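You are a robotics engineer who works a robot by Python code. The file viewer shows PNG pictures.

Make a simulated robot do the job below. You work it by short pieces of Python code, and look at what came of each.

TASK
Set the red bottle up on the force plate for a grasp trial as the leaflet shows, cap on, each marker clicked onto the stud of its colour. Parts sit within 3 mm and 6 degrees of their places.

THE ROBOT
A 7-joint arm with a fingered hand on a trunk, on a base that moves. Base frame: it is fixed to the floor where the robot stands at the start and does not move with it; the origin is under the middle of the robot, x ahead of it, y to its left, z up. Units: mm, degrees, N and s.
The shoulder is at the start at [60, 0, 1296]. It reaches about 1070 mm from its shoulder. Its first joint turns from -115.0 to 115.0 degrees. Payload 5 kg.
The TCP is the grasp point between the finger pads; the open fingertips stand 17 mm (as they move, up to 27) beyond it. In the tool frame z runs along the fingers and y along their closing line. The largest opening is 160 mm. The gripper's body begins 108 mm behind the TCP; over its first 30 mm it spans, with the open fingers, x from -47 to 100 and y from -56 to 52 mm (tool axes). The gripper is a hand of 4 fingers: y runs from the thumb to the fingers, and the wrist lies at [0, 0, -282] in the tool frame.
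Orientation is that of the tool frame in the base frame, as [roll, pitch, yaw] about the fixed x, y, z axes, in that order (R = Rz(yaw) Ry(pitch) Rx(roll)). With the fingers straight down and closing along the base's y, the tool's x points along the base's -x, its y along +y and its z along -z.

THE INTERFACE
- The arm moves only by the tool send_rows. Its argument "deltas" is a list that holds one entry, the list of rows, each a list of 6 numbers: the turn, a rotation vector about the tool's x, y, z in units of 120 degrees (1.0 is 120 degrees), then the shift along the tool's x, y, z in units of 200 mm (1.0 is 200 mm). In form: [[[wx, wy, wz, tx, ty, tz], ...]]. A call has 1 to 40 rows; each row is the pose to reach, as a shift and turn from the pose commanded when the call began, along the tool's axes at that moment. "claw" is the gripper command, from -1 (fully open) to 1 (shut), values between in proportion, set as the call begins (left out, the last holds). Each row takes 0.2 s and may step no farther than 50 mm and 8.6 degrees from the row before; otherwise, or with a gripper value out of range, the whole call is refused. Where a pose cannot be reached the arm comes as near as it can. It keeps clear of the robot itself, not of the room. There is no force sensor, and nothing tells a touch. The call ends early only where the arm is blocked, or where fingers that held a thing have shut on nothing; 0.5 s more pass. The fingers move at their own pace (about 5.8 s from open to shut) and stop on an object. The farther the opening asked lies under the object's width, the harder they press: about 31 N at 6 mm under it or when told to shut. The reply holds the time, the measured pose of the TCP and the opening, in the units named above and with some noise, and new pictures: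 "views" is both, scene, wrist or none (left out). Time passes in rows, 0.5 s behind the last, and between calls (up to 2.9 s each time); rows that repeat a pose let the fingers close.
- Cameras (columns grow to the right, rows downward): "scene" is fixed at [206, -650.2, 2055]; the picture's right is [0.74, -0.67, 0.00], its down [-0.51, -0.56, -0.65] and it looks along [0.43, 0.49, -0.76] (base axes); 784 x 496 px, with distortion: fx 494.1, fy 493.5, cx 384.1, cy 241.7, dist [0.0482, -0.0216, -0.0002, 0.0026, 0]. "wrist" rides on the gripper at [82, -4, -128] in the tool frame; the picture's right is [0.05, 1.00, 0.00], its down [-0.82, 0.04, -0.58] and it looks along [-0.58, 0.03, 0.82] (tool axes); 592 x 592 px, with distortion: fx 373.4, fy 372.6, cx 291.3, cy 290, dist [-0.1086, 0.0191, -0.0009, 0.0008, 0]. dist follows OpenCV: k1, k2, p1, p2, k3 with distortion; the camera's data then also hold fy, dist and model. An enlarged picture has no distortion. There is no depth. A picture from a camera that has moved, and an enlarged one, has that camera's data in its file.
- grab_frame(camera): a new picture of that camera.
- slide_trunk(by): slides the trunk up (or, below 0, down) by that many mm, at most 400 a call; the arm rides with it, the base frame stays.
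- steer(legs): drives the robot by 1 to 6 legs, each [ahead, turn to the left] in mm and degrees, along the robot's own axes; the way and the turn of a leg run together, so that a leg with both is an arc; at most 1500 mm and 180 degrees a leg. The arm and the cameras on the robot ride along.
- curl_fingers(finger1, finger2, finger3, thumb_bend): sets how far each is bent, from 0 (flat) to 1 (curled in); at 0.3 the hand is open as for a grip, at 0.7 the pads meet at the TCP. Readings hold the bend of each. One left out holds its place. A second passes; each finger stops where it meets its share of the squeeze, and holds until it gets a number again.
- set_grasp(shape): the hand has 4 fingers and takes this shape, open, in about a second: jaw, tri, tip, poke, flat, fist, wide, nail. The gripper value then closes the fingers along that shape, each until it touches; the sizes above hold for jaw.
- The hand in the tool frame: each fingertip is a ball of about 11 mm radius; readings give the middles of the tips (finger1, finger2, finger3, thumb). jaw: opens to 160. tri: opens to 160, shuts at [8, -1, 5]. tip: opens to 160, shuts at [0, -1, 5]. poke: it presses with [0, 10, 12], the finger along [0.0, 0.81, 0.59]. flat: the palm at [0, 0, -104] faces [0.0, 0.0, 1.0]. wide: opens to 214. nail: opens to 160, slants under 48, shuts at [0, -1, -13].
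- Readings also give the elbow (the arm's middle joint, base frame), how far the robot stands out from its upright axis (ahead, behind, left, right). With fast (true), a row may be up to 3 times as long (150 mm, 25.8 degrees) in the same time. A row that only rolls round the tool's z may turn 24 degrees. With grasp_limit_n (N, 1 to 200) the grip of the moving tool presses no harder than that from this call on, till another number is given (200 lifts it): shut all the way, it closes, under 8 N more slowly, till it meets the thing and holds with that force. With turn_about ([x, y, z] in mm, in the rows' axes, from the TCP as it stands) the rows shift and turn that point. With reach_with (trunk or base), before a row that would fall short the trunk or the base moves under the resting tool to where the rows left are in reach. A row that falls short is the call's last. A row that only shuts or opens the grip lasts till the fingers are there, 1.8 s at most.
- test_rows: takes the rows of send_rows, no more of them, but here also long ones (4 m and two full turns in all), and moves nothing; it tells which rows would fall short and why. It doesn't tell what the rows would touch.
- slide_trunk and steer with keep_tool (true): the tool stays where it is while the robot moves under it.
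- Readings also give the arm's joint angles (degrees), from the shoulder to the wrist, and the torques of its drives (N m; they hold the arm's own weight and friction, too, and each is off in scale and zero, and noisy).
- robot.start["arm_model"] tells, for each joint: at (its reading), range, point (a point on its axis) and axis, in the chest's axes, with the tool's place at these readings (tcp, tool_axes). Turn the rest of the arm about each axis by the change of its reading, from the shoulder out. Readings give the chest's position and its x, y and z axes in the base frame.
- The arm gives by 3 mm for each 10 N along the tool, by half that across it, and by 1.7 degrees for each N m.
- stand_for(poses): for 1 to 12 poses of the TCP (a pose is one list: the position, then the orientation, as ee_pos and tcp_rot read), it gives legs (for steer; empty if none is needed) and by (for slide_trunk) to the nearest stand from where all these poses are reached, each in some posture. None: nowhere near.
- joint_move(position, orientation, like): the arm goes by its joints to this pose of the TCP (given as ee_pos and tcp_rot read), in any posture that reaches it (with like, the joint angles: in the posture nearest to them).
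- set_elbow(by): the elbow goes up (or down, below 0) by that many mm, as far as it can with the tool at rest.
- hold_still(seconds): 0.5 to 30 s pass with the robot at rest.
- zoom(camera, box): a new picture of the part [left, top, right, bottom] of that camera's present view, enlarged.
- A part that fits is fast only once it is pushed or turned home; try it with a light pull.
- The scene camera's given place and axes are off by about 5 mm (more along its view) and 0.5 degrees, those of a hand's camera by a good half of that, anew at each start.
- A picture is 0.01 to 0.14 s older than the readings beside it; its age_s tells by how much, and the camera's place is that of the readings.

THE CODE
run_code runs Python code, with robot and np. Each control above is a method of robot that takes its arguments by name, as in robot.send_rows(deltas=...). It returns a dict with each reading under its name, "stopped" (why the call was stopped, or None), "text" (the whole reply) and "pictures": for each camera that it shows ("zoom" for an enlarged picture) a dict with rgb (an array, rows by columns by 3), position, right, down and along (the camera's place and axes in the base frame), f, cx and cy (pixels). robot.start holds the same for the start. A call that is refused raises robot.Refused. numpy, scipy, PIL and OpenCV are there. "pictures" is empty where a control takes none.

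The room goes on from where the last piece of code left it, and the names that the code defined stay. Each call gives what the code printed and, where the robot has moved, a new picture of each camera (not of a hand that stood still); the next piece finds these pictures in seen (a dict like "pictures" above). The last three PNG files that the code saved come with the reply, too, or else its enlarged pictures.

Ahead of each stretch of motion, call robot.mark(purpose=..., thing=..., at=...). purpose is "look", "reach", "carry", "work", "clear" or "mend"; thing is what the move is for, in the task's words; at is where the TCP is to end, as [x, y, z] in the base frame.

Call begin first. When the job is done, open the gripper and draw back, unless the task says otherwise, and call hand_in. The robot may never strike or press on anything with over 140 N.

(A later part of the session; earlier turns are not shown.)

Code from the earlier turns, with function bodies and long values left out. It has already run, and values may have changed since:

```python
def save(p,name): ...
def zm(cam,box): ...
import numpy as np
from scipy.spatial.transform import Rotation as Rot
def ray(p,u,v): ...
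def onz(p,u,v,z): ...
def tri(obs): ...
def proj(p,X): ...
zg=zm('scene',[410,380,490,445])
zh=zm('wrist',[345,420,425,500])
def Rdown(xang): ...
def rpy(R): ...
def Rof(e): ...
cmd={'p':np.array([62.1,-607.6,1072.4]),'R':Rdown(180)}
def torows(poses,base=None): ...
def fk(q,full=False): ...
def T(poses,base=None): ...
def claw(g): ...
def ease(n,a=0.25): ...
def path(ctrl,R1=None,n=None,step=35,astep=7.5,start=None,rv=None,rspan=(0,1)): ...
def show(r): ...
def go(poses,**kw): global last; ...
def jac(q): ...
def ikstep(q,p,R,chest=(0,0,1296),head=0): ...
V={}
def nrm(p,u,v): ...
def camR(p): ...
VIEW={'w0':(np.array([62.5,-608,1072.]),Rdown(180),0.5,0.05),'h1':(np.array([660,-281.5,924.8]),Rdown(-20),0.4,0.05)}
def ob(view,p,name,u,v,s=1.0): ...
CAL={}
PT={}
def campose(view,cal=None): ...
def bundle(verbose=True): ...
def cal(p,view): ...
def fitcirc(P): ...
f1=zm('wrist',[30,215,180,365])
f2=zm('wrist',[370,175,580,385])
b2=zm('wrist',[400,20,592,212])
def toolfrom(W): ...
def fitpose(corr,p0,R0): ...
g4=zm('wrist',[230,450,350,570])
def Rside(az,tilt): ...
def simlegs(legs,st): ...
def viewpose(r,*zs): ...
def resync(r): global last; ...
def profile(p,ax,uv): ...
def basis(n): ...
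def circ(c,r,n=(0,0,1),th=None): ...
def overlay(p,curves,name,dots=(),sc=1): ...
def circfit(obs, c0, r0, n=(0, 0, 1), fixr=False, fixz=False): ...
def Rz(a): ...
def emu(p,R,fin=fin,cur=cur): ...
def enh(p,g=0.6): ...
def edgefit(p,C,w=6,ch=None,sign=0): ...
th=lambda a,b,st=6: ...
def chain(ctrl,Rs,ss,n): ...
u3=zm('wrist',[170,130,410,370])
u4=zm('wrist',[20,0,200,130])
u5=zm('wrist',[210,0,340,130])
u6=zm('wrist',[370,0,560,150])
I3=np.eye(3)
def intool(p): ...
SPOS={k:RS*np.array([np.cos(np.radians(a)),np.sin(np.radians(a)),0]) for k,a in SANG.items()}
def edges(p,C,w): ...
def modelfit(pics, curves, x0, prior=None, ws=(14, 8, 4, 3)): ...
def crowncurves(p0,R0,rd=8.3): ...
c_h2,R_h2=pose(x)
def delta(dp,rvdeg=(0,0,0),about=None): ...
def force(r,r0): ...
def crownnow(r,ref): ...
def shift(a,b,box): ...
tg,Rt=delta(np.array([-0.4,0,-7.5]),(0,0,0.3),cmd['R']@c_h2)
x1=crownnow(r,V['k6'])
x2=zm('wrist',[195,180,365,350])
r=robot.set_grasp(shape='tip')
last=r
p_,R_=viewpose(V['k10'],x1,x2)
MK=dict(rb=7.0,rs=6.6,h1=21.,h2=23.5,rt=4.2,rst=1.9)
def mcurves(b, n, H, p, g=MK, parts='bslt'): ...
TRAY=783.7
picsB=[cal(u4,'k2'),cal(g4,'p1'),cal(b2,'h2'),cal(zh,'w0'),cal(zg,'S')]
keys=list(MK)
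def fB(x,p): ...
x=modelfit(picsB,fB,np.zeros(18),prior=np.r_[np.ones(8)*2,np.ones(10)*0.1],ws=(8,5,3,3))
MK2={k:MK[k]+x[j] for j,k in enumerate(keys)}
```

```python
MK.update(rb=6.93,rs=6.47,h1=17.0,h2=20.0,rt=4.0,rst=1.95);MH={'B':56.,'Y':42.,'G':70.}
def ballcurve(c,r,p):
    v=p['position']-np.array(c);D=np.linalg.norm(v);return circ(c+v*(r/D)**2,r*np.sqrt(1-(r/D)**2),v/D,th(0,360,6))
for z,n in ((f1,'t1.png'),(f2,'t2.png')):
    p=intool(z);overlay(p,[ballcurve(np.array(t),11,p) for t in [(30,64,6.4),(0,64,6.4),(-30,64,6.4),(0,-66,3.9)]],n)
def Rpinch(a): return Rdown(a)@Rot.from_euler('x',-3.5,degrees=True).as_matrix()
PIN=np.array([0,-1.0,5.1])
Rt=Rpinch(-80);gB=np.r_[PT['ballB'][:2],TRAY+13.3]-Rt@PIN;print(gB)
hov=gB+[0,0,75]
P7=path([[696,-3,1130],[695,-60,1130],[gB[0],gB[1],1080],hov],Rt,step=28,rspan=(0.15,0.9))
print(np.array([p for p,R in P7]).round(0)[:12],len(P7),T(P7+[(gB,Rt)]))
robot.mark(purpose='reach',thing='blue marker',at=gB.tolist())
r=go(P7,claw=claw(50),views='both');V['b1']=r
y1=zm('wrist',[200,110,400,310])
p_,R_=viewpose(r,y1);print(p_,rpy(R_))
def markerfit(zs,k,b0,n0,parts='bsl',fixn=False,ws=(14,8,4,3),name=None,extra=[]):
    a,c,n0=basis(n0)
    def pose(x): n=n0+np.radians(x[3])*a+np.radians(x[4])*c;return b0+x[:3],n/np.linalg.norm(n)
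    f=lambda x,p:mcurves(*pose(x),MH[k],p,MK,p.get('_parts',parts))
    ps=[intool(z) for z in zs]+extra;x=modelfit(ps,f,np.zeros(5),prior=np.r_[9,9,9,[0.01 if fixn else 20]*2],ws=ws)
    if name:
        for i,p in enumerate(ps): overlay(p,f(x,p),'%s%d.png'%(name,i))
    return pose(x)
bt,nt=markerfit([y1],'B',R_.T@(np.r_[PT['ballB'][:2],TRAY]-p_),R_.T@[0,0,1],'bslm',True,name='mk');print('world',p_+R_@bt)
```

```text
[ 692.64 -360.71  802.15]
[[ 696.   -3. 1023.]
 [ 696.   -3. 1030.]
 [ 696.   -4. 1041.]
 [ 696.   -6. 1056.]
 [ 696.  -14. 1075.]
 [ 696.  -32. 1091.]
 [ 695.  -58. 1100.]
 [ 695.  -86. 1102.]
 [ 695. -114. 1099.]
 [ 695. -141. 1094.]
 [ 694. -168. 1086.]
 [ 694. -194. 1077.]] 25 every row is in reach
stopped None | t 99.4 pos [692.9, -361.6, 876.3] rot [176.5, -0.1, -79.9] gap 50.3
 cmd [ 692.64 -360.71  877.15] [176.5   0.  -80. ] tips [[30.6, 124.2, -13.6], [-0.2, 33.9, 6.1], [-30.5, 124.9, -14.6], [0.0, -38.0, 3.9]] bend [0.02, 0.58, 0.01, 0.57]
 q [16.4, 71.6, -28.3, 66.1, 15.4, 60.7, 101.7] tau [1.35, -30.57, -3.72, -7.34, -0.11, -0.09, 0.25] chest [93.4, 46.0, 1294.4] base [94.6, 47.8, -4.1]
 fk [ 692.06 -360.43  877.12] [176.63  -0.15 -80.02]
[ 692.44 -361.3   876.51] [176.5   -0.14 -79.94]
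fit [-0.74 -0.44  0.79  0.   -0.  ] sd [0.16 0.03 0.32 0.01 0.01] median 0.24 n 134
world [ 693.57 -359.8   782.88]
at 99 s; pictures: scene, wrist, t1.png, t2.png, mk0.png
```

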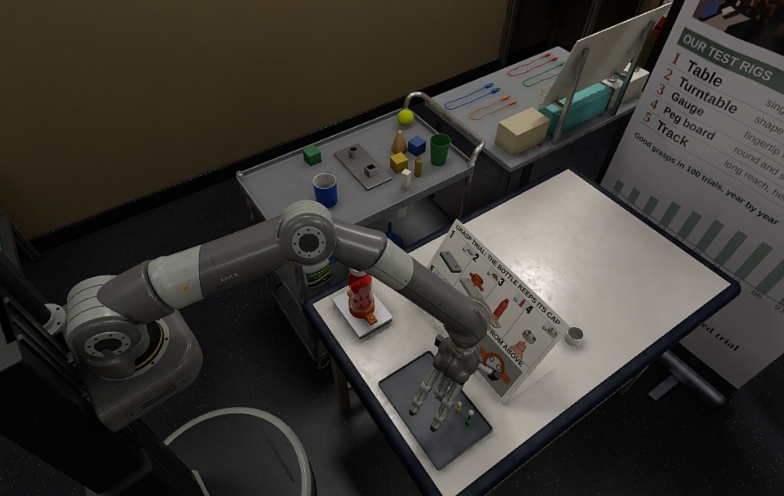

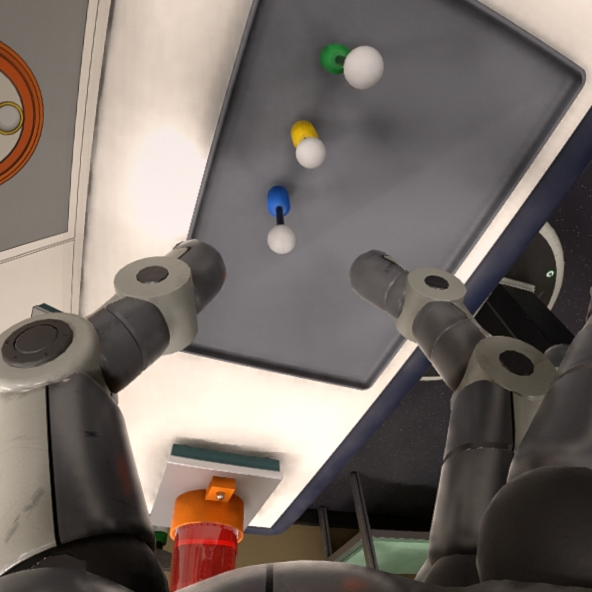

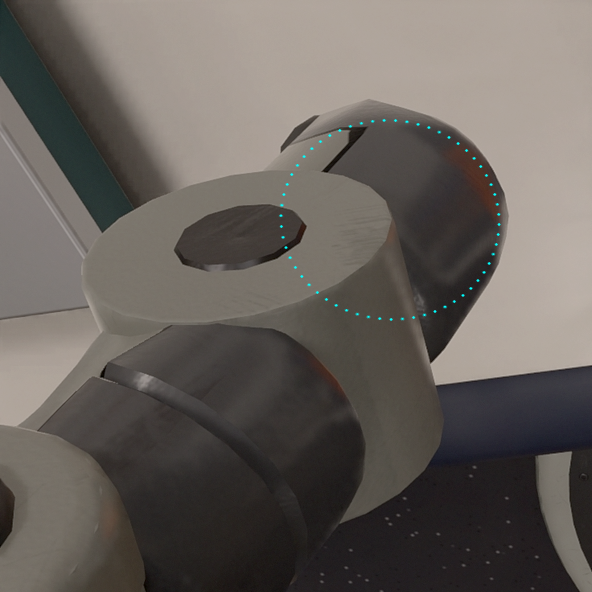

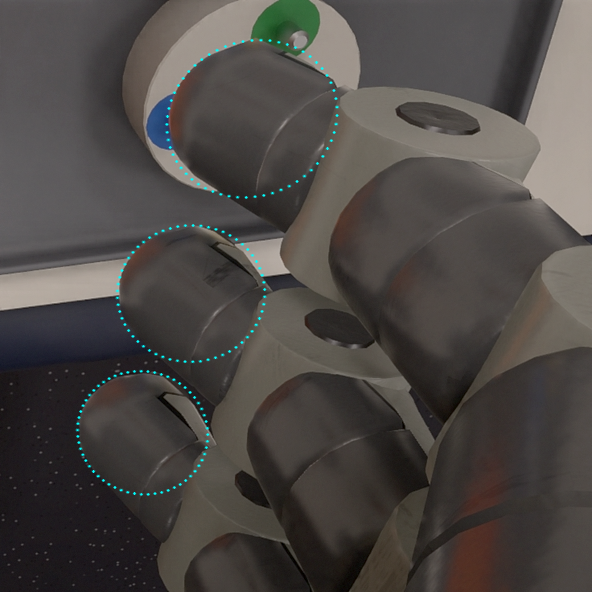

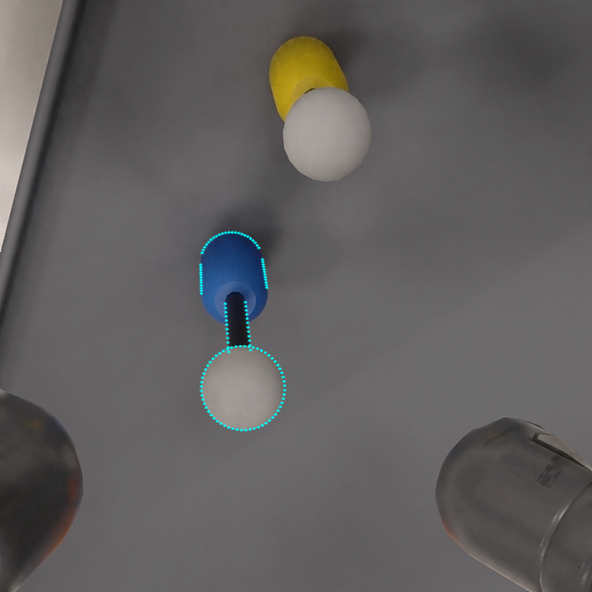

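```python
VIEW['b1']=(p_,R_,0.6,0.07)
ob('b1',y1,'ballB',243,388);ob('b1',y1,'ballY',327,135);ob('b1',V['b1']['pictures']['wrist'],'ballG',363.5,67.5);ob('b1',V['b1']['pictures']['wrist'],'pinB',220,498)
bundle(['b1','ballB','ballY','ballG'])
u_=np.array([np.cos(np.radians(-8.2)),np.sin(np.radians(-8.2)),0]);mb=PT['ballB']
for z in (781,784,787,790):
    print(z,'above: outer,top,inner',[round(float((onz(cal(y1,'b1'),*q,z)-mb)@u_),1) for q in [(38,0),(0,172),(52,0),(0,225),(76,0),(0,330)]],'w0 far',[round(float((onz(cal(zh,'w0'),*q,z)-mb)@u_),1) for q in [(0,343),(300,373),(560,398)]])
y2=zm('wrist',[120,150,300,330]);y3=zm('scene',[400,345,500,440])
```

```text
cost 32.9 scene [-1.25  0.4  -8.35  0.07  0.09  0.13] mount [ 0.44 -4.17  4.91 -0.27  0.08  0.19] sd [0.37 0.4  0.39 0.05 0.06 0.06] mp [  82.59   -3.59 -121.58]
  view b1 [-0.11 -0.39  0.5   0.03 -0.    0.  ]
   ballB [ 693.48 -360.54  840.1 ] [0.31 0.35 0.49]
   ballG [ 682.07 -439.27  854.08] [0.35 0.39 0.59]
   ballY [ 687.82 -399.73  826.45] [0.32 0.36 0.58]
781 above: outer,top,inner [49.6, 49.1, 47.3, 46.7, 43.2, 41.5] w0 far [64.0, 63.6, 62.7]
784 above: outer,top,inner [49.4, 48.9, 47.1, 46.6, 43.1, 41.5] w0 far [58.7, 58.3, 57.4]
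787 above: outer,top,inner [49.2, 48.7, 46.9, 46.4, 43.0, 41.4] w0 far [53.3, 52.9, 52.0]
790 above: outer,top,inner [49.0, 48.5, 46.8, 46.2, 42.9, 41.3] w0 far [48.0, 47.6, 46.7]
at 99 s; pictures: 183_zoom.png, 184_zoom.png
```

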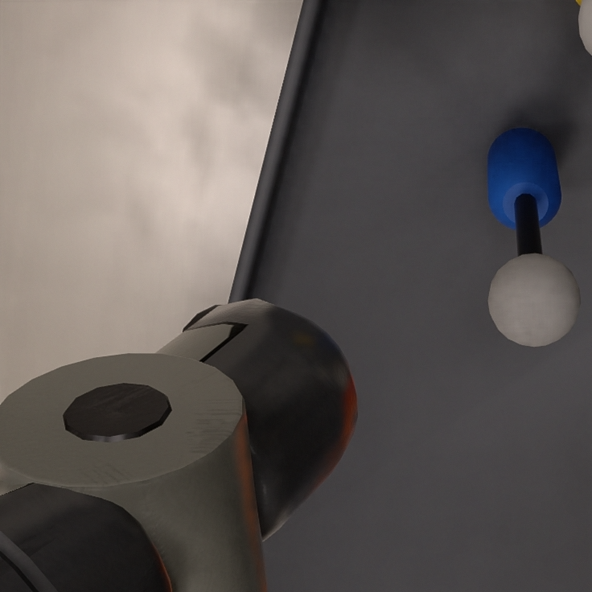

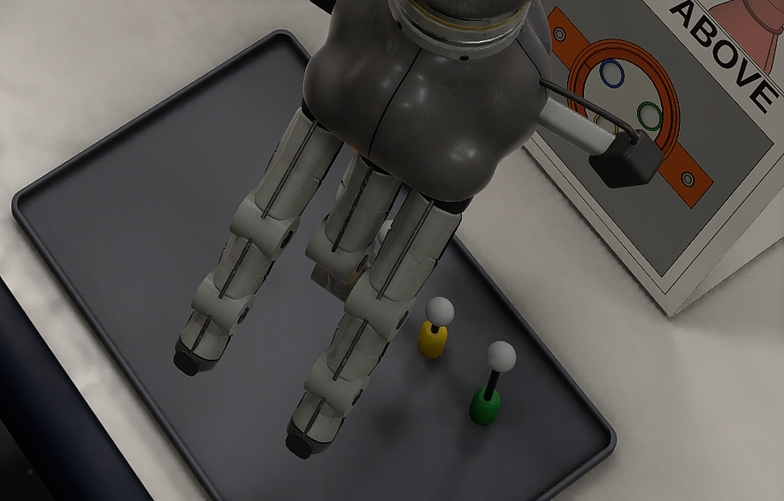

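```python
def tipmid(z,init=None):
    p=intool(z);tp=np.array(last['fingertips']);out=[]
    def f(x,p):
        C=[]
        for c,rr,sg in ((np.array([0,tp[1][1]+x[0],6.2]),11,-1),(np.array([0,tp[3][1]+x[1],3.9]),12,1)):
            B=ballcurve(c,rr,p);k=np.argmax(sg*B[:,1]);C.append(np.roll(B,-k+3,0)[:7])
        return C
    x=modelfit([p],f,np.zeros(2),ws=(14,6));a,b=tp[1][1]+x[0]-11,tp[3][1]+x[1]+12;print('finger face',round(a,2),'thumb face',round(b,2),'mid',round((a+b)/2,2));return (a+b)/2
tipmid(y1)
TRAY=784.0;GH=14.8
def gripdelta(bt,nt,R,ymid=-1.0,up=0):
    return R@(bt+GH*nt-np.array([0,ymid,5.1]))+[0,0,up]
pv,Rv=CAL['views']['b1']
d=gripdelta(Rv.T@(np.r_[PT['ballB'][:2],TRAY]-pv),Rv.T@[0,0,1],Rv,-1.0,8);print(d)
r=go(path([cmd['p']+d*[1,1,0.2],cmd['p']+d],n=9),views='both');V['b2']=r
y4=zm('wrist',[180,180,400,400]);p_,R_=viewpose(r,y4);print(p_,rpy(R_))
bt,nt=markerfit([y4],'B',R_.T@(np.r_[PT['ballB'][:2],TRAY]-p_),R_.T@[0,0,1],'bslmt',True,name='mk');print('tool',bt,'world',p_+R_@bt)
ym=tipmid(y4);print(gripdelta(bt,nt,R_,ym))
```

```text
fit [1.74 0.31] sd [0.07 0.07] median 0.45 n 14
finger face 24.64 thumb face -25.69 mid -0.52
[  0.48   1.04 -65.06]
stopped None | t 101.5 pos [692.1, -360.0, 813.7] rot [176.5, -0.1, -79.9] gap 50.3
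 cmd [ 693.12 -359.67  812.09] [176.5   0.  -80. ] tips [[30.6, 124.2, -13.6], [-0.2, 33.9, 6.1], [-30.5, 124.9, -14.6], [0.0, -38.0, 3.9]] bend [0.02, 0.58, 0.01, 0.57]
 q [17.5, 78.8, -27.2, 61.3, 17.7, 57.5, 103.3] tau [1.18, -30.95, -3.65, -7.19, -0.15, -0.06, 0.33] chest [93.3, 46.0, 1294.4] base [94.6, 47.8, -4.1]
 fk [ 691.63 -358.74  813.05] [176.51  -0.16 -80.02]
[ 692.36 -360.03  813.57] [176.49  -0.21 -79.87]
fit [ 0.19  0.28  0.38 -0.    0.  ] sd [0.11 0.02 0.15 0.01 0.01] median 0.23 n 156
tool [ 0.79 -2.54 29.84] world [ 693.21 -360.78  783.64]
fit [1.76 0.3 ] sd [0.08 0.07] median 0.25 n 14
finger face 24.66 thumb face -25.7 mid -0.52
[  0.65  -0.77 -10.01]
at 102 s; pictures: scene, wrist, mk0.png
```

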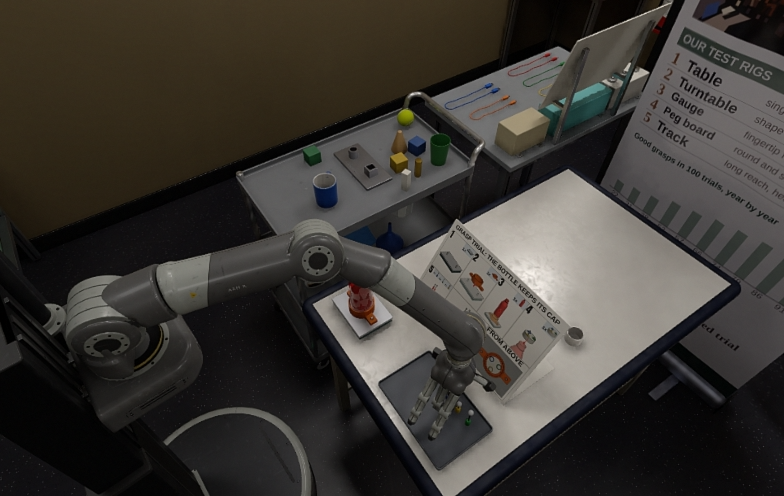

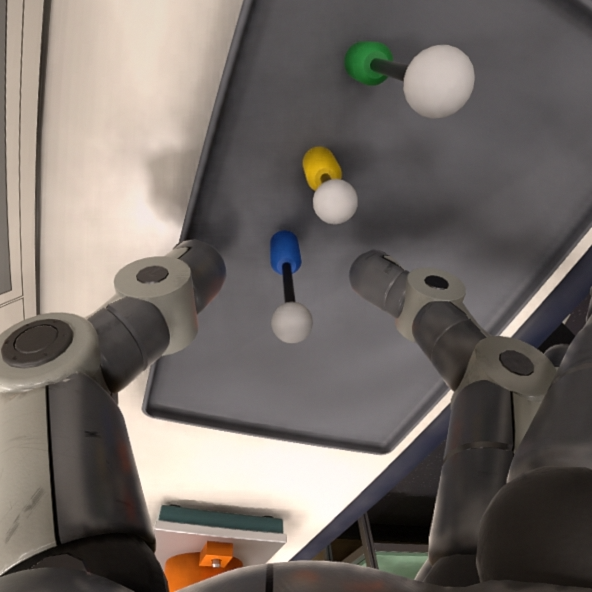

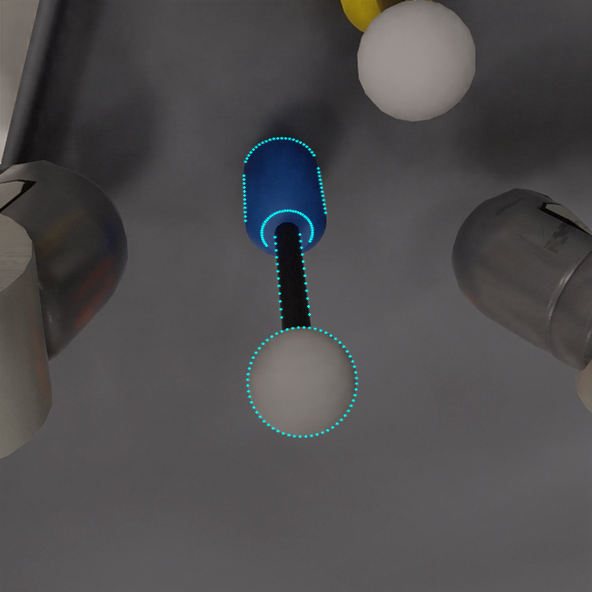

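```python
d=gripdelta(bt,nt,R_,ym,0.4)
r=go(path([cmd['p']+d],n=5),claw=claw(22),views='both');V['b3']=r
y5=zm('wrist',[190,200,400,410]);p_,R_=viewpose(r,y5);print(p_,rpy(R_))
bt,nt=markerfit([y5],'B',R_.T@(np.r_[PT['ballB'][:2],TRAY]-p_),R_.T@[0,0,1],'bslmt',True,name='mk');print('tool',bt,'world',p_+R_@bt)
ym=tipmid(y5);print(gripdelta(bt,nt,R_,ym),gripdelta(bt,nt,I3,ym))
```

```text
stopped None | t 103.0 pos [693.4, -360.1, 804.2] rot [176.5, -0.3, -80.1] gap 21.9
 cmd [ 693.77 -360.44  802.48] [176.5   0.  -80. ] tips [[29.7, 118.1, -9.8], [-0.3, 21.8, 7.4], [-30.2, 121.5, -11.9], [-0.3, -23.2, 4.6]] bend [0.05, 0.64, 0.03, 0.65]
 q [17.8, 80.1, -27.0, 60.1, 17.9, 57.2, 103.5] tau [1.38, -30.0, -2.68, -6.65, -0.04, -0.13, 0.22] chest [93.2, 46.0, 1294.5] base [94.6, 47.8, -4.1]
 fk [ 692.22 -359.    803.06] [176.57  -0.15 -79.92]
[ 693.73 -360.23  803.73] [176.53  -0.19 -80.03]
fit [-0.24 -2.33  0.31 -0.    0.  ] sd [0.12 0.02 0.17 0.01 0.01] median 0.21 n 137
tool [-0.04 -3.23 20.02] world [ 695.71 -359.91  783.54]
fit [0.98 0.8 ] sd [0.07 0.07] median 0.43 n 14
finger face 11.78 thumb face -10.4 mid 0.69
[ 2.96  0.51 -0.33] [ 0.01 -3.02  0.15]
at 103 s; pictures: scene, wrist, mk0.png
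```

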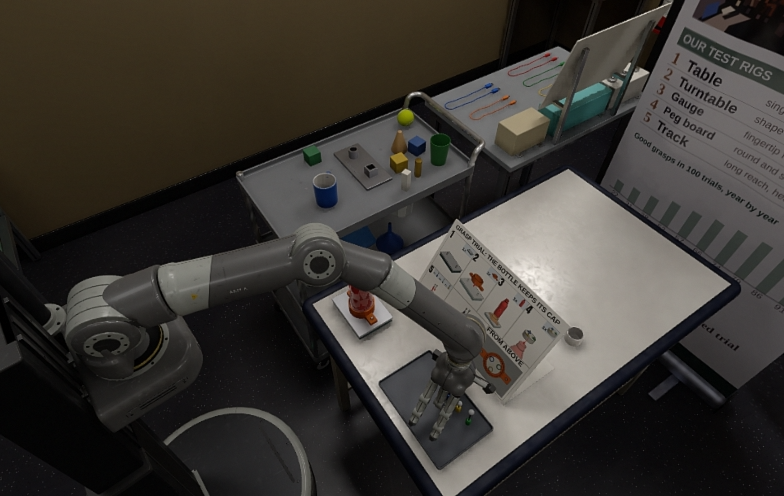

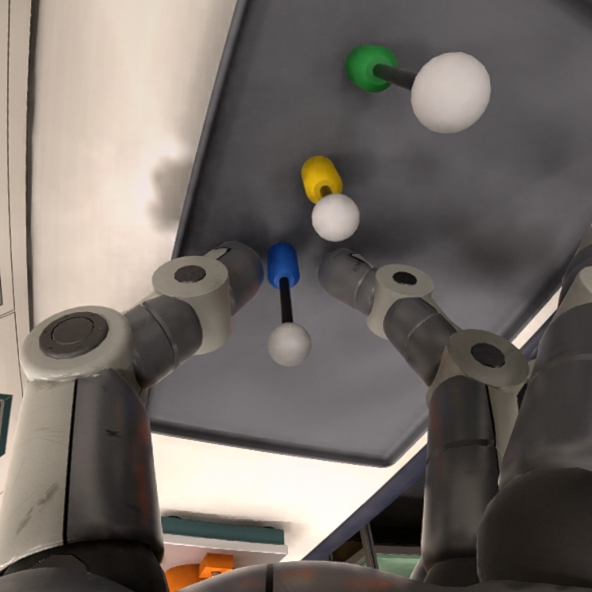

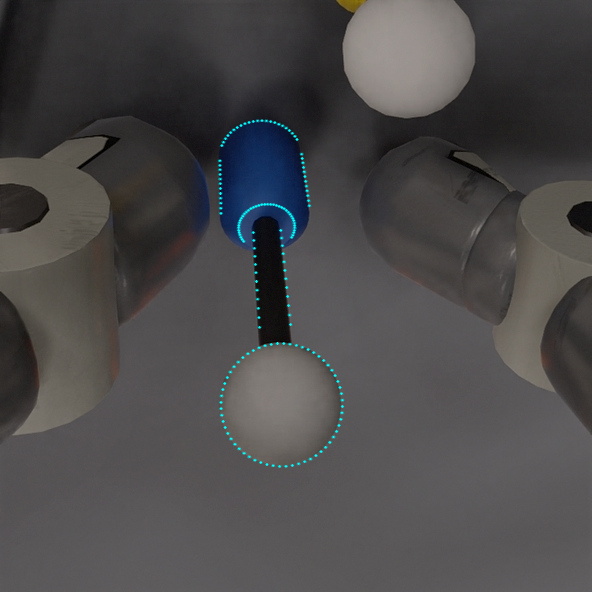

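```python
y6=zm('scene',[400,345,500,440])
print('tray corner',shift(y3,y6,(560,390,640,480)),'green',shift(y3,y6,(465,385,510,432)),'leaflet',shift(y3,y6,(640,260,720,330)),'tray corner2',shift(y3,y6,(21,160,70,250)))
y7=zm('wrist',[130,420,300,590]);print(proj(cal(y7,(p_,R_)),[PT['pinB'],PT['pc3'],PT['pc4']]))
print(toolfrom(y7)[0],rpy(toolfrom(y7)[1]))
```

```text
tray corner (array([ 2.2, -3.2]), 1.0) green (array([ 2.2, -3. ]), 0.97) leaflet (array([0., 0.]), 1.0) tray corner2 (array([ 2.4, -2. ]), 1.0)
[[306.59 540.01]
 [111.8  408.3 ]
 [536.73 441.15]]
[ 694.05 -360.37  803.25] [176.56  -0.08 -79.97]
at 103 s; pictures: 191_zoom.png, 192_zoom.png
```

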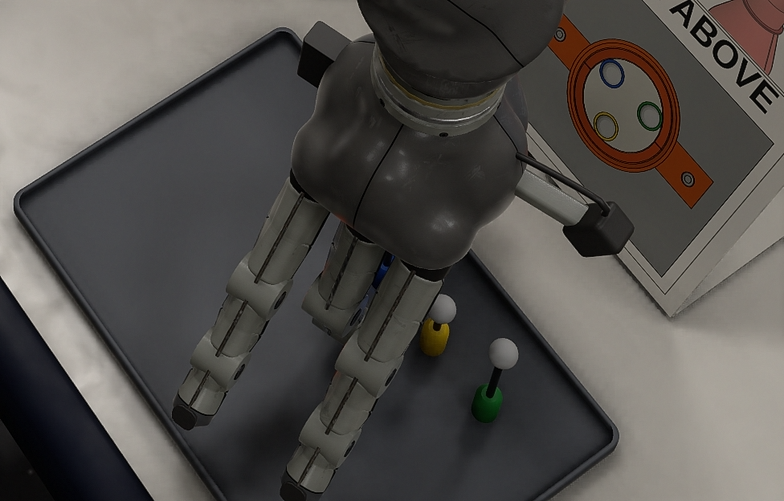

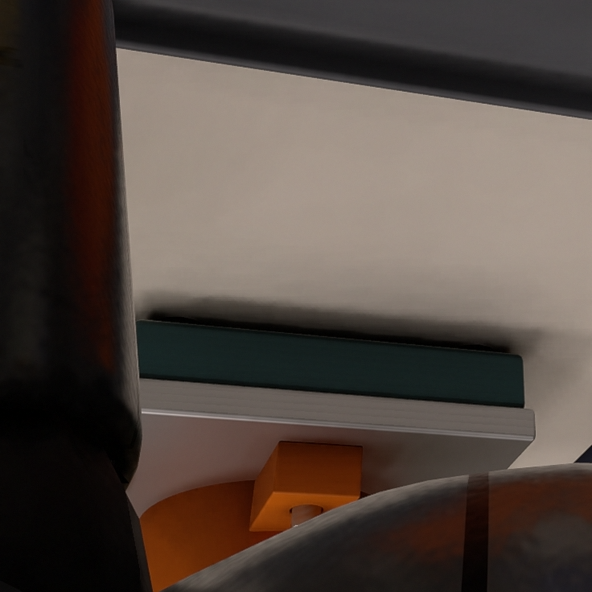

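```python
d=gripdelta(bt,nt,R_,ym-0.3,0.3)
r=go(path([cmd['p']+d],n=2),views='wrist');V['b4']=r
y5=zm('wrist',[190,200,400,410]);p_,R_=viewpose(r,y5);print(p_,rpy(R_))
bt,nt=markerfit([y5],'B',bt-R_.T@d,R_.T@[0,0,1],'bslmt',True,name='mk');print('tool',bt,'world',p_+R_@bt)
ym=tipmid(y5);e=gripdelta(bt,nt,I3,ym);print(e)
if abs(e[0])<0.8 and abs(e[1])<0.9:
    r=go([(cmd['p'],cmd['R'])],claw=1,grasp_limit_n=22,views='wrist');V['b5']=r
    y8=zm('wrist',[190,200,400,410])
    bh,nh=markerfit([y8],'B',bt,nt,'blmt',name='mh');print('tool',bh,'tilt world',np.degrees((R_@nh)[:2]))
```

```text
stopped None | t 103.9 pos [695.1, -360.4, 804.6] rot [176.5, -0.3, -80.1] gap 21.5
 cmd [ 696.43 -359.98  802.46] [176.5   0.  -80. ] tips [[30.0, 118.1, -8.8], [-0.1, 22.2, 5.2], [-30.2, 121.5, -11.9], [-0.3, -23.2, 4.6]] bend [0.06, 0.64, 0.03, 0.65]
 q [17.8, 80.2, -27.1, 59.7, 17.9, 57.5, 103.6] tau [1.19, -29.68, -2.47, -7.23, 0.0, -0.02, 0.27] chest [93.1, 46.1, 1294.5] base [94.6, 47.8, -4.1]
 fk [ 694.05 -359.29  803.99] [176.66  -0.17 -80.02]
[ 695.16 -360.25  804.21] [176.58  -0.23 -80.05]
fit [ 0.2  -0.75  0.27 -0.    0.  ] sd [0.1  0.02 0.12 0.01 0.01] median 0.24 n 149
tool [ 0.15 -1.28 20.44] world [ 695.26 -360.47  783.73]
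fit [0.29 0.53] sd [0.07 0.07] median 0.33 n 14
finger face 11.49 thumb face -10.67 mid 0.41
[ 0.21 -0.8   0.57]
stopped None | t 105.4 pos [696.8, -360.2, 803.9] rot [176.5, -0.2, -80.1] gap 9.7
 cmd [ 696.43 -359.98  802.46] [176.5   0.  -80. ] tips [[29.8, 109.1, -3.4], [0.0, 13.4, 6.2], [-29.7, 106.9, -0.2], [-0.3, -16.0, 2.6]] bend [0.15, 0.69, 0.16, 0.68]
 q [17.7, 80.4, -27.1, 59.5, 17.8, 57.6, 103.7] tau [1.64, -30.23, -3.69, -7.65, -0.28, -0.01, 0.21] chest [93.3, 46.0, 1294.4] base [94.6, 47.8, -4.1]
 fk [ 694.63 -358.    802.31] [176.54  -0.11 -79.92]
fit [ 0.35 -0.12 -1.59 -0.02  1.34] sd [0.13 0.04 0.25 0.14 0.07] median 0.22 n 125
tool [ 0.5  -1.4  18.85] tilt world [-1.32 -0.25]
at 105 s; pictures: scene, wrist, mk0.png, mh0.png
```

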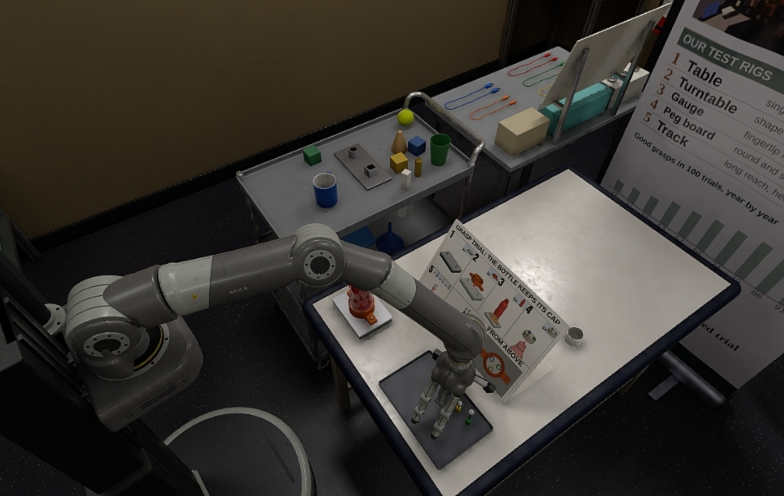

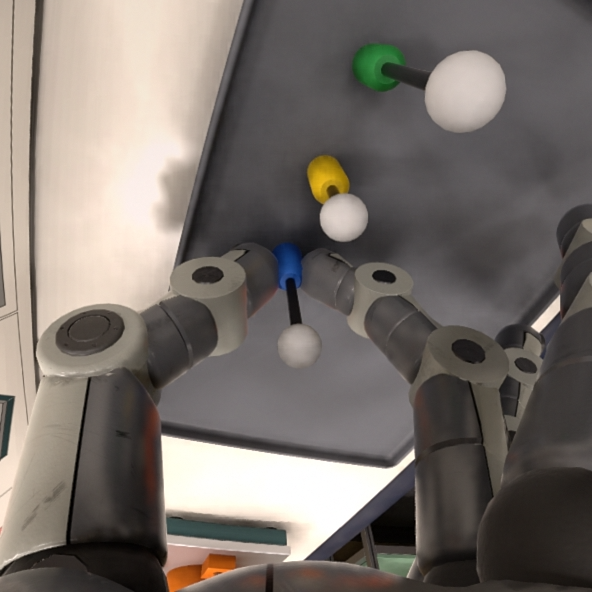

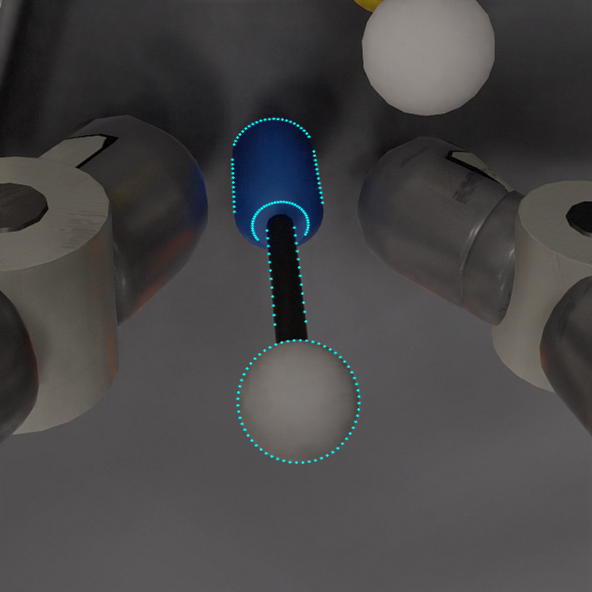

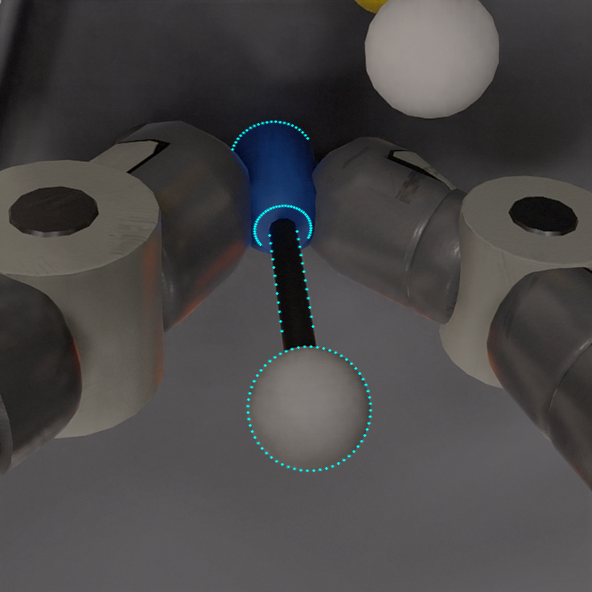

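```python
CC=np.array([700.4,-0.3,1022.0]);CY=171.3
def stud(k): return CC+Rz(CY)@SPOS[k]
def upright(R,n):
    v=R@n;ax=np.cross(v,[0,0,1.]);return Rot.from_rotvec(ax/np.linalg.norm(ax)*np.arcsin(np.linalg.norm(ax))).as_matrix()@R
def carrymarker(k,xang,bh,nh,h=28):
    Rt=upright(Rpinch(xang),nh);tg=stud(k)+[0,0,h]-Rt@bh;p0=cmd['p']
    P=path([p0+[0,0,230],[p0[0],p0[1]+80,1130],[tg[0],tg[1]-20,tg[2]+70],tg],Rt,step=26,rspan=(0.2,0.95))
    return P,tg,Rt
P8,tg,Rt=carrymarker('B',-38,bh,nh);print(len(P8),np.array([p for p,R in P8]).round(0)[[3,4,5,6,7,-9,-7,-5,-3,-1]],T(P8))
robot.mark(purpose='carry',thing='blue marker',at=(tg-[0,0,28]).tolist())
r=go(P8,views='both');V['b6']=r
def look(r,k,bh,nh,box=[180,130,420,380],nm='',ref=None):
    z=zm('wrist',box);p_,R_=viewpose(r,z)
    b,n=markerfit([z],k,bh,nh,'blmt',name=None)
    pw=intool(z);pose,f=crowncurves(R_.T@(CC-p_),R_.T@Rz(CY),8.5)
    x=modelfit([pw],f,np.zeros(7),prior=np.r_[9,9,.05,.01,.01,9,.01],ws=(10,6,3,3));c,Rc=pose(x)
    overlay(pw,f(x,pw)+mcurves(b,n,MH[k],pw,MK,'blmt')+[circ(c+Rc@(SPOS[j]+[0,0,8.6]),1.5,Rc[:,2],th(0,360,30)) for j in 'BGY'],'look%s.png'%nm)
    s=c+Rc@SPOS[k];e=R_@(s-b)
    print('tool pose',p_,rpy(R_),'| marker in tool',b,'tilt',np.degrees((R_@n)[:2]),'\n crown',p_+R_@c,'yaw',round(rpy(R_@Rc)[2],2),'| stud foot - marker foot',e, '' if ref is None else ('F',force(r,ref)))
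    return dict(z=z,b=b,n=n,e=e,p=p_,R=R_,c=p_+R_@c,yaw=rpy(R_@Rc)[2])
L=look(r,'B',bh,nh)
zs_=zm('scene',[325,225,395,285])
```

```text
31 [[ 696. -360.  828.]
 [ 696. -359.  843.]
 [ 696. -358.  861.]
 [ 696. -355.  882.]
 [ 697. -352.  906.]
 [ 708.  -75. 1109.]
 [ 710.  -31. 1102.]
 [ 711.   -1. 1089.]
 [ 712.   13. 1075.]
 [ 712.   15. 1069.]] every row is in reach
stopped None | t 111.9 pos [710.7, 16.7, 1067.3] rot [175.3, -0.4, -38.0] gap 9.7
 cmd [ 711.96   15.06 1068.9 ] [175.23  -0.25 -38.  ] tips [[30.2, 98.1, 3.6], [0.0, 13.4, 6.2], [-30.0, 94.8, 4.4], [-0.3, -16.0, 2.6]] bend [0.24, 0.69, 0.27, 0.68]
 q [-22.7, 38.0, -25.8, 97.8, -1.0, 59.1, 100.0] tau [1.88, -23.73, -1.76, -8.24, -0.13, -0.12, 0.22] chest [93.5, 46.2, 1294.9] base [94.6, 47.8, -4.1]
 fk [ 710.31   16.65 1067.03] [175.18  -0.41 -38.01]
fit [ 0.06 -0.   -0.22 -0.19 -0.04] sd [0.13 0.04 0.23 0.14 0.06] median 0.22 n 150
fit [-0.43  0.37 -0.01  0.    0.   -0.09 -0.  ] sd [0.05 0.04 0.06 0.01 0.01 0.14 0.02] median 0.5 n 180
tool pose [ 710.5    15.59 1067.76] [175.18  -0.41 -37.99] | marker in tool [ 0.55 -1.4  18.64] tilt [0.07 0.05] 
 crown [ 699.84   -0.32 1022.04] yaw 171.21 | stud foot - marker foot [  0.84  -0.51 -27.03]
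at 112 s; pictures: scene, wrist, look.png
```

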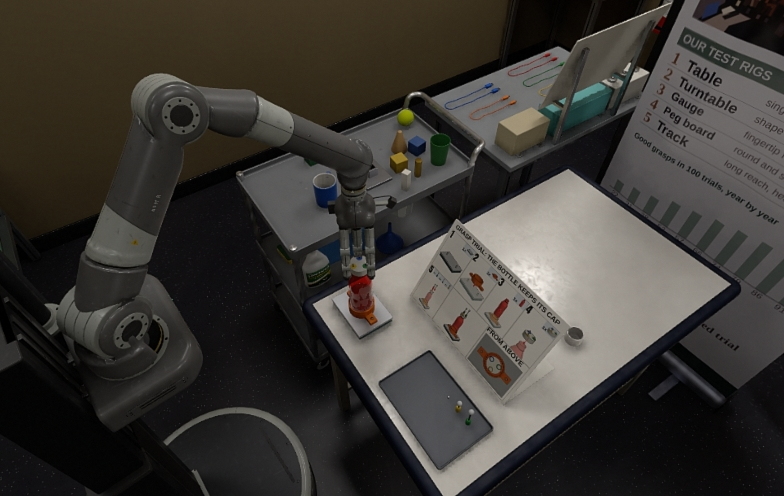

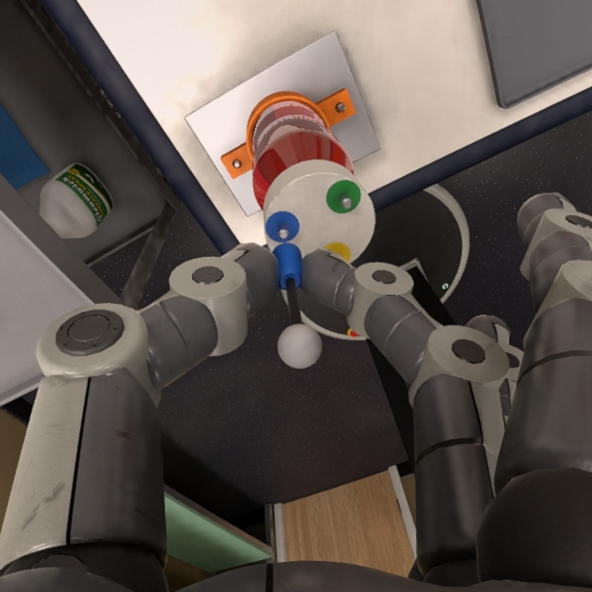

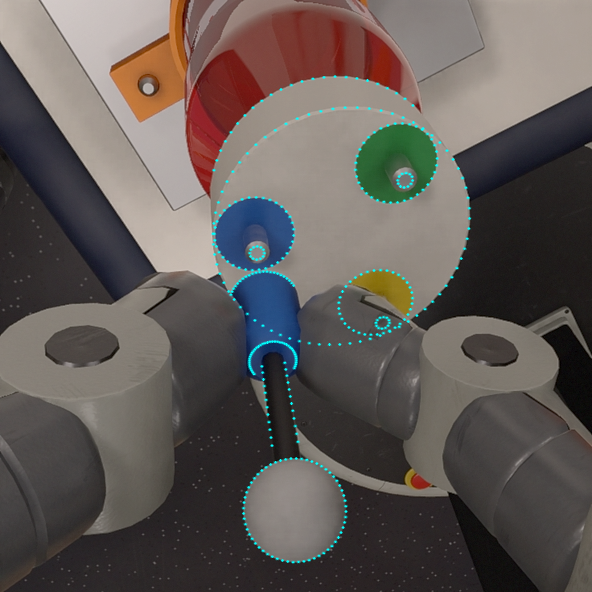

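```python
def look(r,k,bh,nh,box=[180,130,420,380],nm='',ref=None,z=None):
    z=zm('wrist',box) if z is None else z;p_,R_=viewpose(r,z)
    b,n=markerfit([z],k,bh,nh,'blmt',name=None)
    pw=intool(z);pose,f=crowncurves(R_.T@(CC-p_),R_.T@Rz(CY),8.5)
    x=modelfit([pw],f,np.zeros(7),prior=np.r_[9,9,.5,.01,.01,9,.01],ws=(10,6,3,3));c,Rc=pose(x)
    overlay(pw,f(x,pw)+mcurves(b,n,MH[k],pw,MK,'blmt')+[circ(c+Rc@(SPOS[j]+[0,0,8.5]),1.5,Rc[:,2],th(0,360,30)) for j in 'BGY'],'look%s.png'%nm)
    s=c+Rc@SPOS[k];e=R_@(s-b)
    print('tool pose',p_,rpy(R_),'| marker in tool',b,'tilt',np.degrees((R_@n)[:2]),'\n crown',p_+R_@c,'yaw',round(rpy(R_@Rc)[2],2),'| stud foot - marker foot',e, '' if ref is None else ('F',force(r,ref)))
    return dict(z=z,b=b,n=n,e=e,p=p_,R=R_,c=p_+R_@c,yaw=rpy(R_@Rc)[2])
L=look(V['b6'],'B',bh,nh,z=L['z'])
d=L['e']+[0,0,10.8]
r=go(path([cmd['p']+d*[1,1,0.4],cmd['p']+d],n=5),views='wrist');V['b7']=r
L=look(r,'B',L['b'],L['n'],box=[200,150,420,380])
zt=zm('scene',[420,375,490,435])
zc_=zm('wrist',[245,205,335,295]);save(zc_,'close.png');save(zt,'tray.png')
```

```text
fit [ 0.06 -0.   -0.22 -0.19 -0.04] sd [0.13 0.04 0.23 0.14 0.06] median 0.22 n 150
fit [-0.32  0.34 -0.29  0.    0.   -0.1  -0.01] sd [0.1  0.04 0.22 0.01 0.01 0.14 0.03] median 0.49 n 179
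tool pose [ 710.5    15.59 1067.76] [175.18  -0.41 -37.99] | marker in tool [ 0.55 -1.4  18.64] tilt [0.07 0.05] 
 crown [ 699.95   -0.35 1022.31] yaw 171.2 | stud foot - marker foot [  0.95  -0.54 -26.76] 
stopped None | t 113.2 pos [712.8, 16.4, 1051.6] rot [175.3, -0.4, -38.0] gap 9.7
 cmd [ 712.91   14.52 1052.95] [175.23  -0.25 -38.  ] tips [[30.2, 98.1, 3.6], [0.0, 13.4, 6.2], [-30.0, 94.8, 4.4], [-0.3, -16.0, 2.6]] bend [0.24, 0.69, 0.27, 0.68]
 q [-22.3, 39.5, -25.3, 97.9, 0.2, 57.3, 100.2] tau [1.84, -22.75, -2.03, -8.64, -0.11, 0.0, 0.3] chest [93.2, 46.2, 1294.9] base [94.6, 47.8, -4.1]
 fk [ 710.61   16.48 1051.52] [175.15  -0.39 -38.01]
fit [ 0.04 -0.    0.02  0.07  0.  ] sd [0.12 0.04 0.21 0.13 0.06] median 0.24 n 145
fit [-0.24 -1.15  0.1   0.    0.   -0.06 -0.03] sd [0.12 0.05 0.25 0.01 0.01 0.12 0.03] median 0.54 n 155
tool pose [ 712.36   16.27 1052.11] [175.23  -0.4  -38.02] | marker in tool [ 0.6  -1.41 18.66] tilt [-0.    0.05] 
 crown [ 700.92    0.74 1021.8 ] yaw 171.24 | stud foot - marker foot [ -0.    -0.11 -11.6 ]
at 113 s; pictures: scene, wrist, look.png, close.png, tray.png
```

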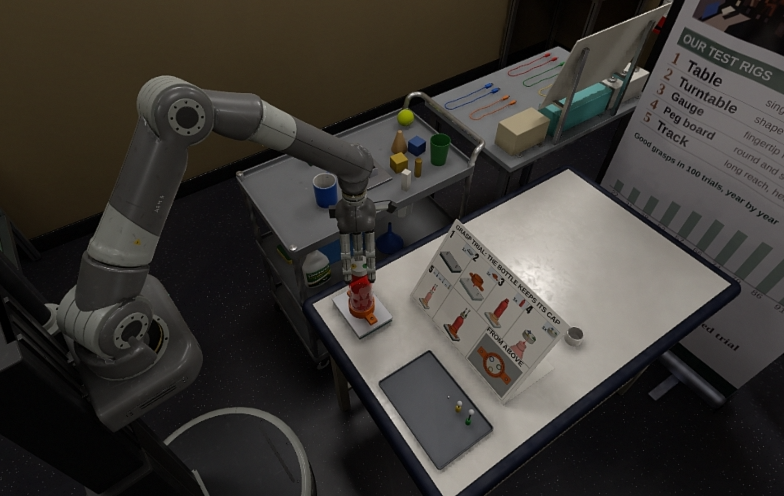

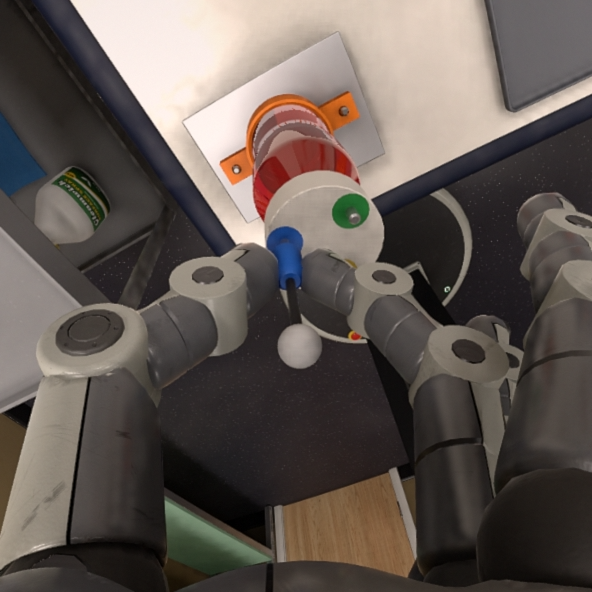

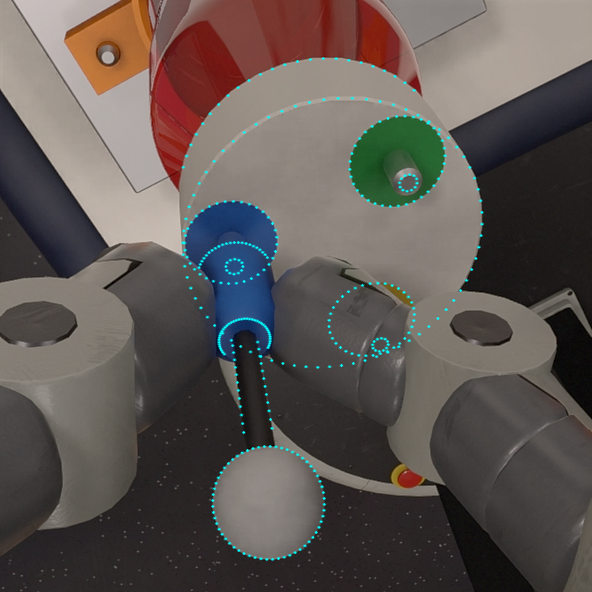

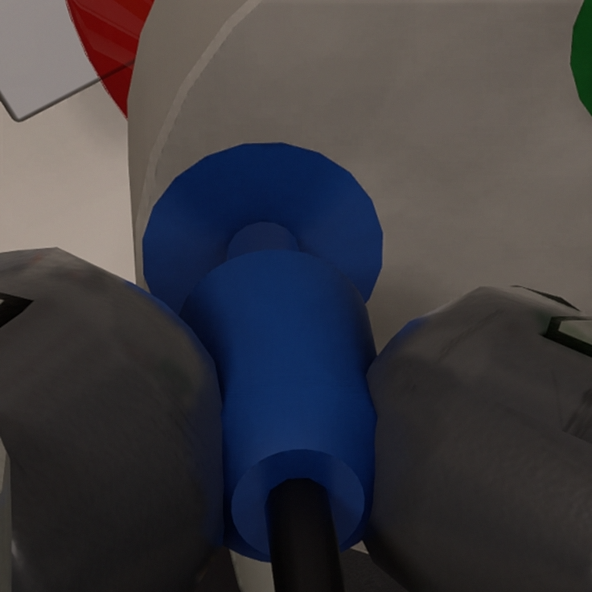

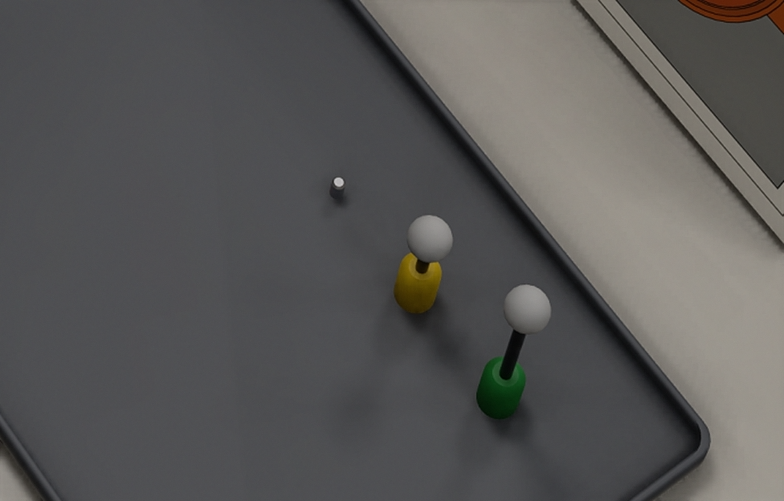

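```python
d=L['e']+[0,0,-1.5]
r=go(path([cmd['p']+d],n=6),views='wrist');V['b8']=r
L=look(r,'B',L['b'],L['n'],box=[200,150,420,380],ref=V['b7'])
zc_=zm('wrist',[245,205,335,295]);save(zc_,'close.png')
```

```text
stopped None | t 114.7 pos [712.6, 15.0, 1040.4] rot [175.3, -0.5, -38.0] gap 9.6
 cmd [ 712.91   14.4  1039.85] [175.23  -0.25 -38.  ] tips [[30.2, 98.1, 3.6], [0.0, 13.4, 6.2], [-30.0, 94.8, 4.4], [-0.3, -16.0, 2.6]] bend [0.24, 0.69, 0.27, 0.68]
 q [-22.0, 40.6, -24.9, 98.0, 1.2, 55.9, 100.3] tau [1.63, -21.38, -1.77, -7.64, -0.19, -0.18, 0.27] chest [93.2, 46.3, 1295.0] base [94.6, 47.8, -4.1]
 fk [ 710.89   16.93 1039.94] [175.21  -0.38 -38.01]
fit [ 2.22 -0.3  -0.48  2.01  0.34] sd [0.14 0.08 0.21 0.15 0.09] median 0.25 n 129
fit [ 0.04 -0.47  0.55  0.    0.    0.01 -0.  ] sd [0.14 0.07 0.28 0.01 0.01 0.14 0.01] median 0.61 n 135
tool pose [ 712.48   15.33 1040.33] [175.26  -0.5  -38.01] | marker in tool [ 2.82 -1.71 18.18] tilt [-1.88  1.06] 
 crown [ 700.69    0.01 1021.41] yaw 171.31 | stud foot - marker foot [-2.35  1.22 -0.68] ('F', array([-0.37,  0.52,  3.39]))
at 115 s; pictures: scene, wrist, look.png, close.png
```

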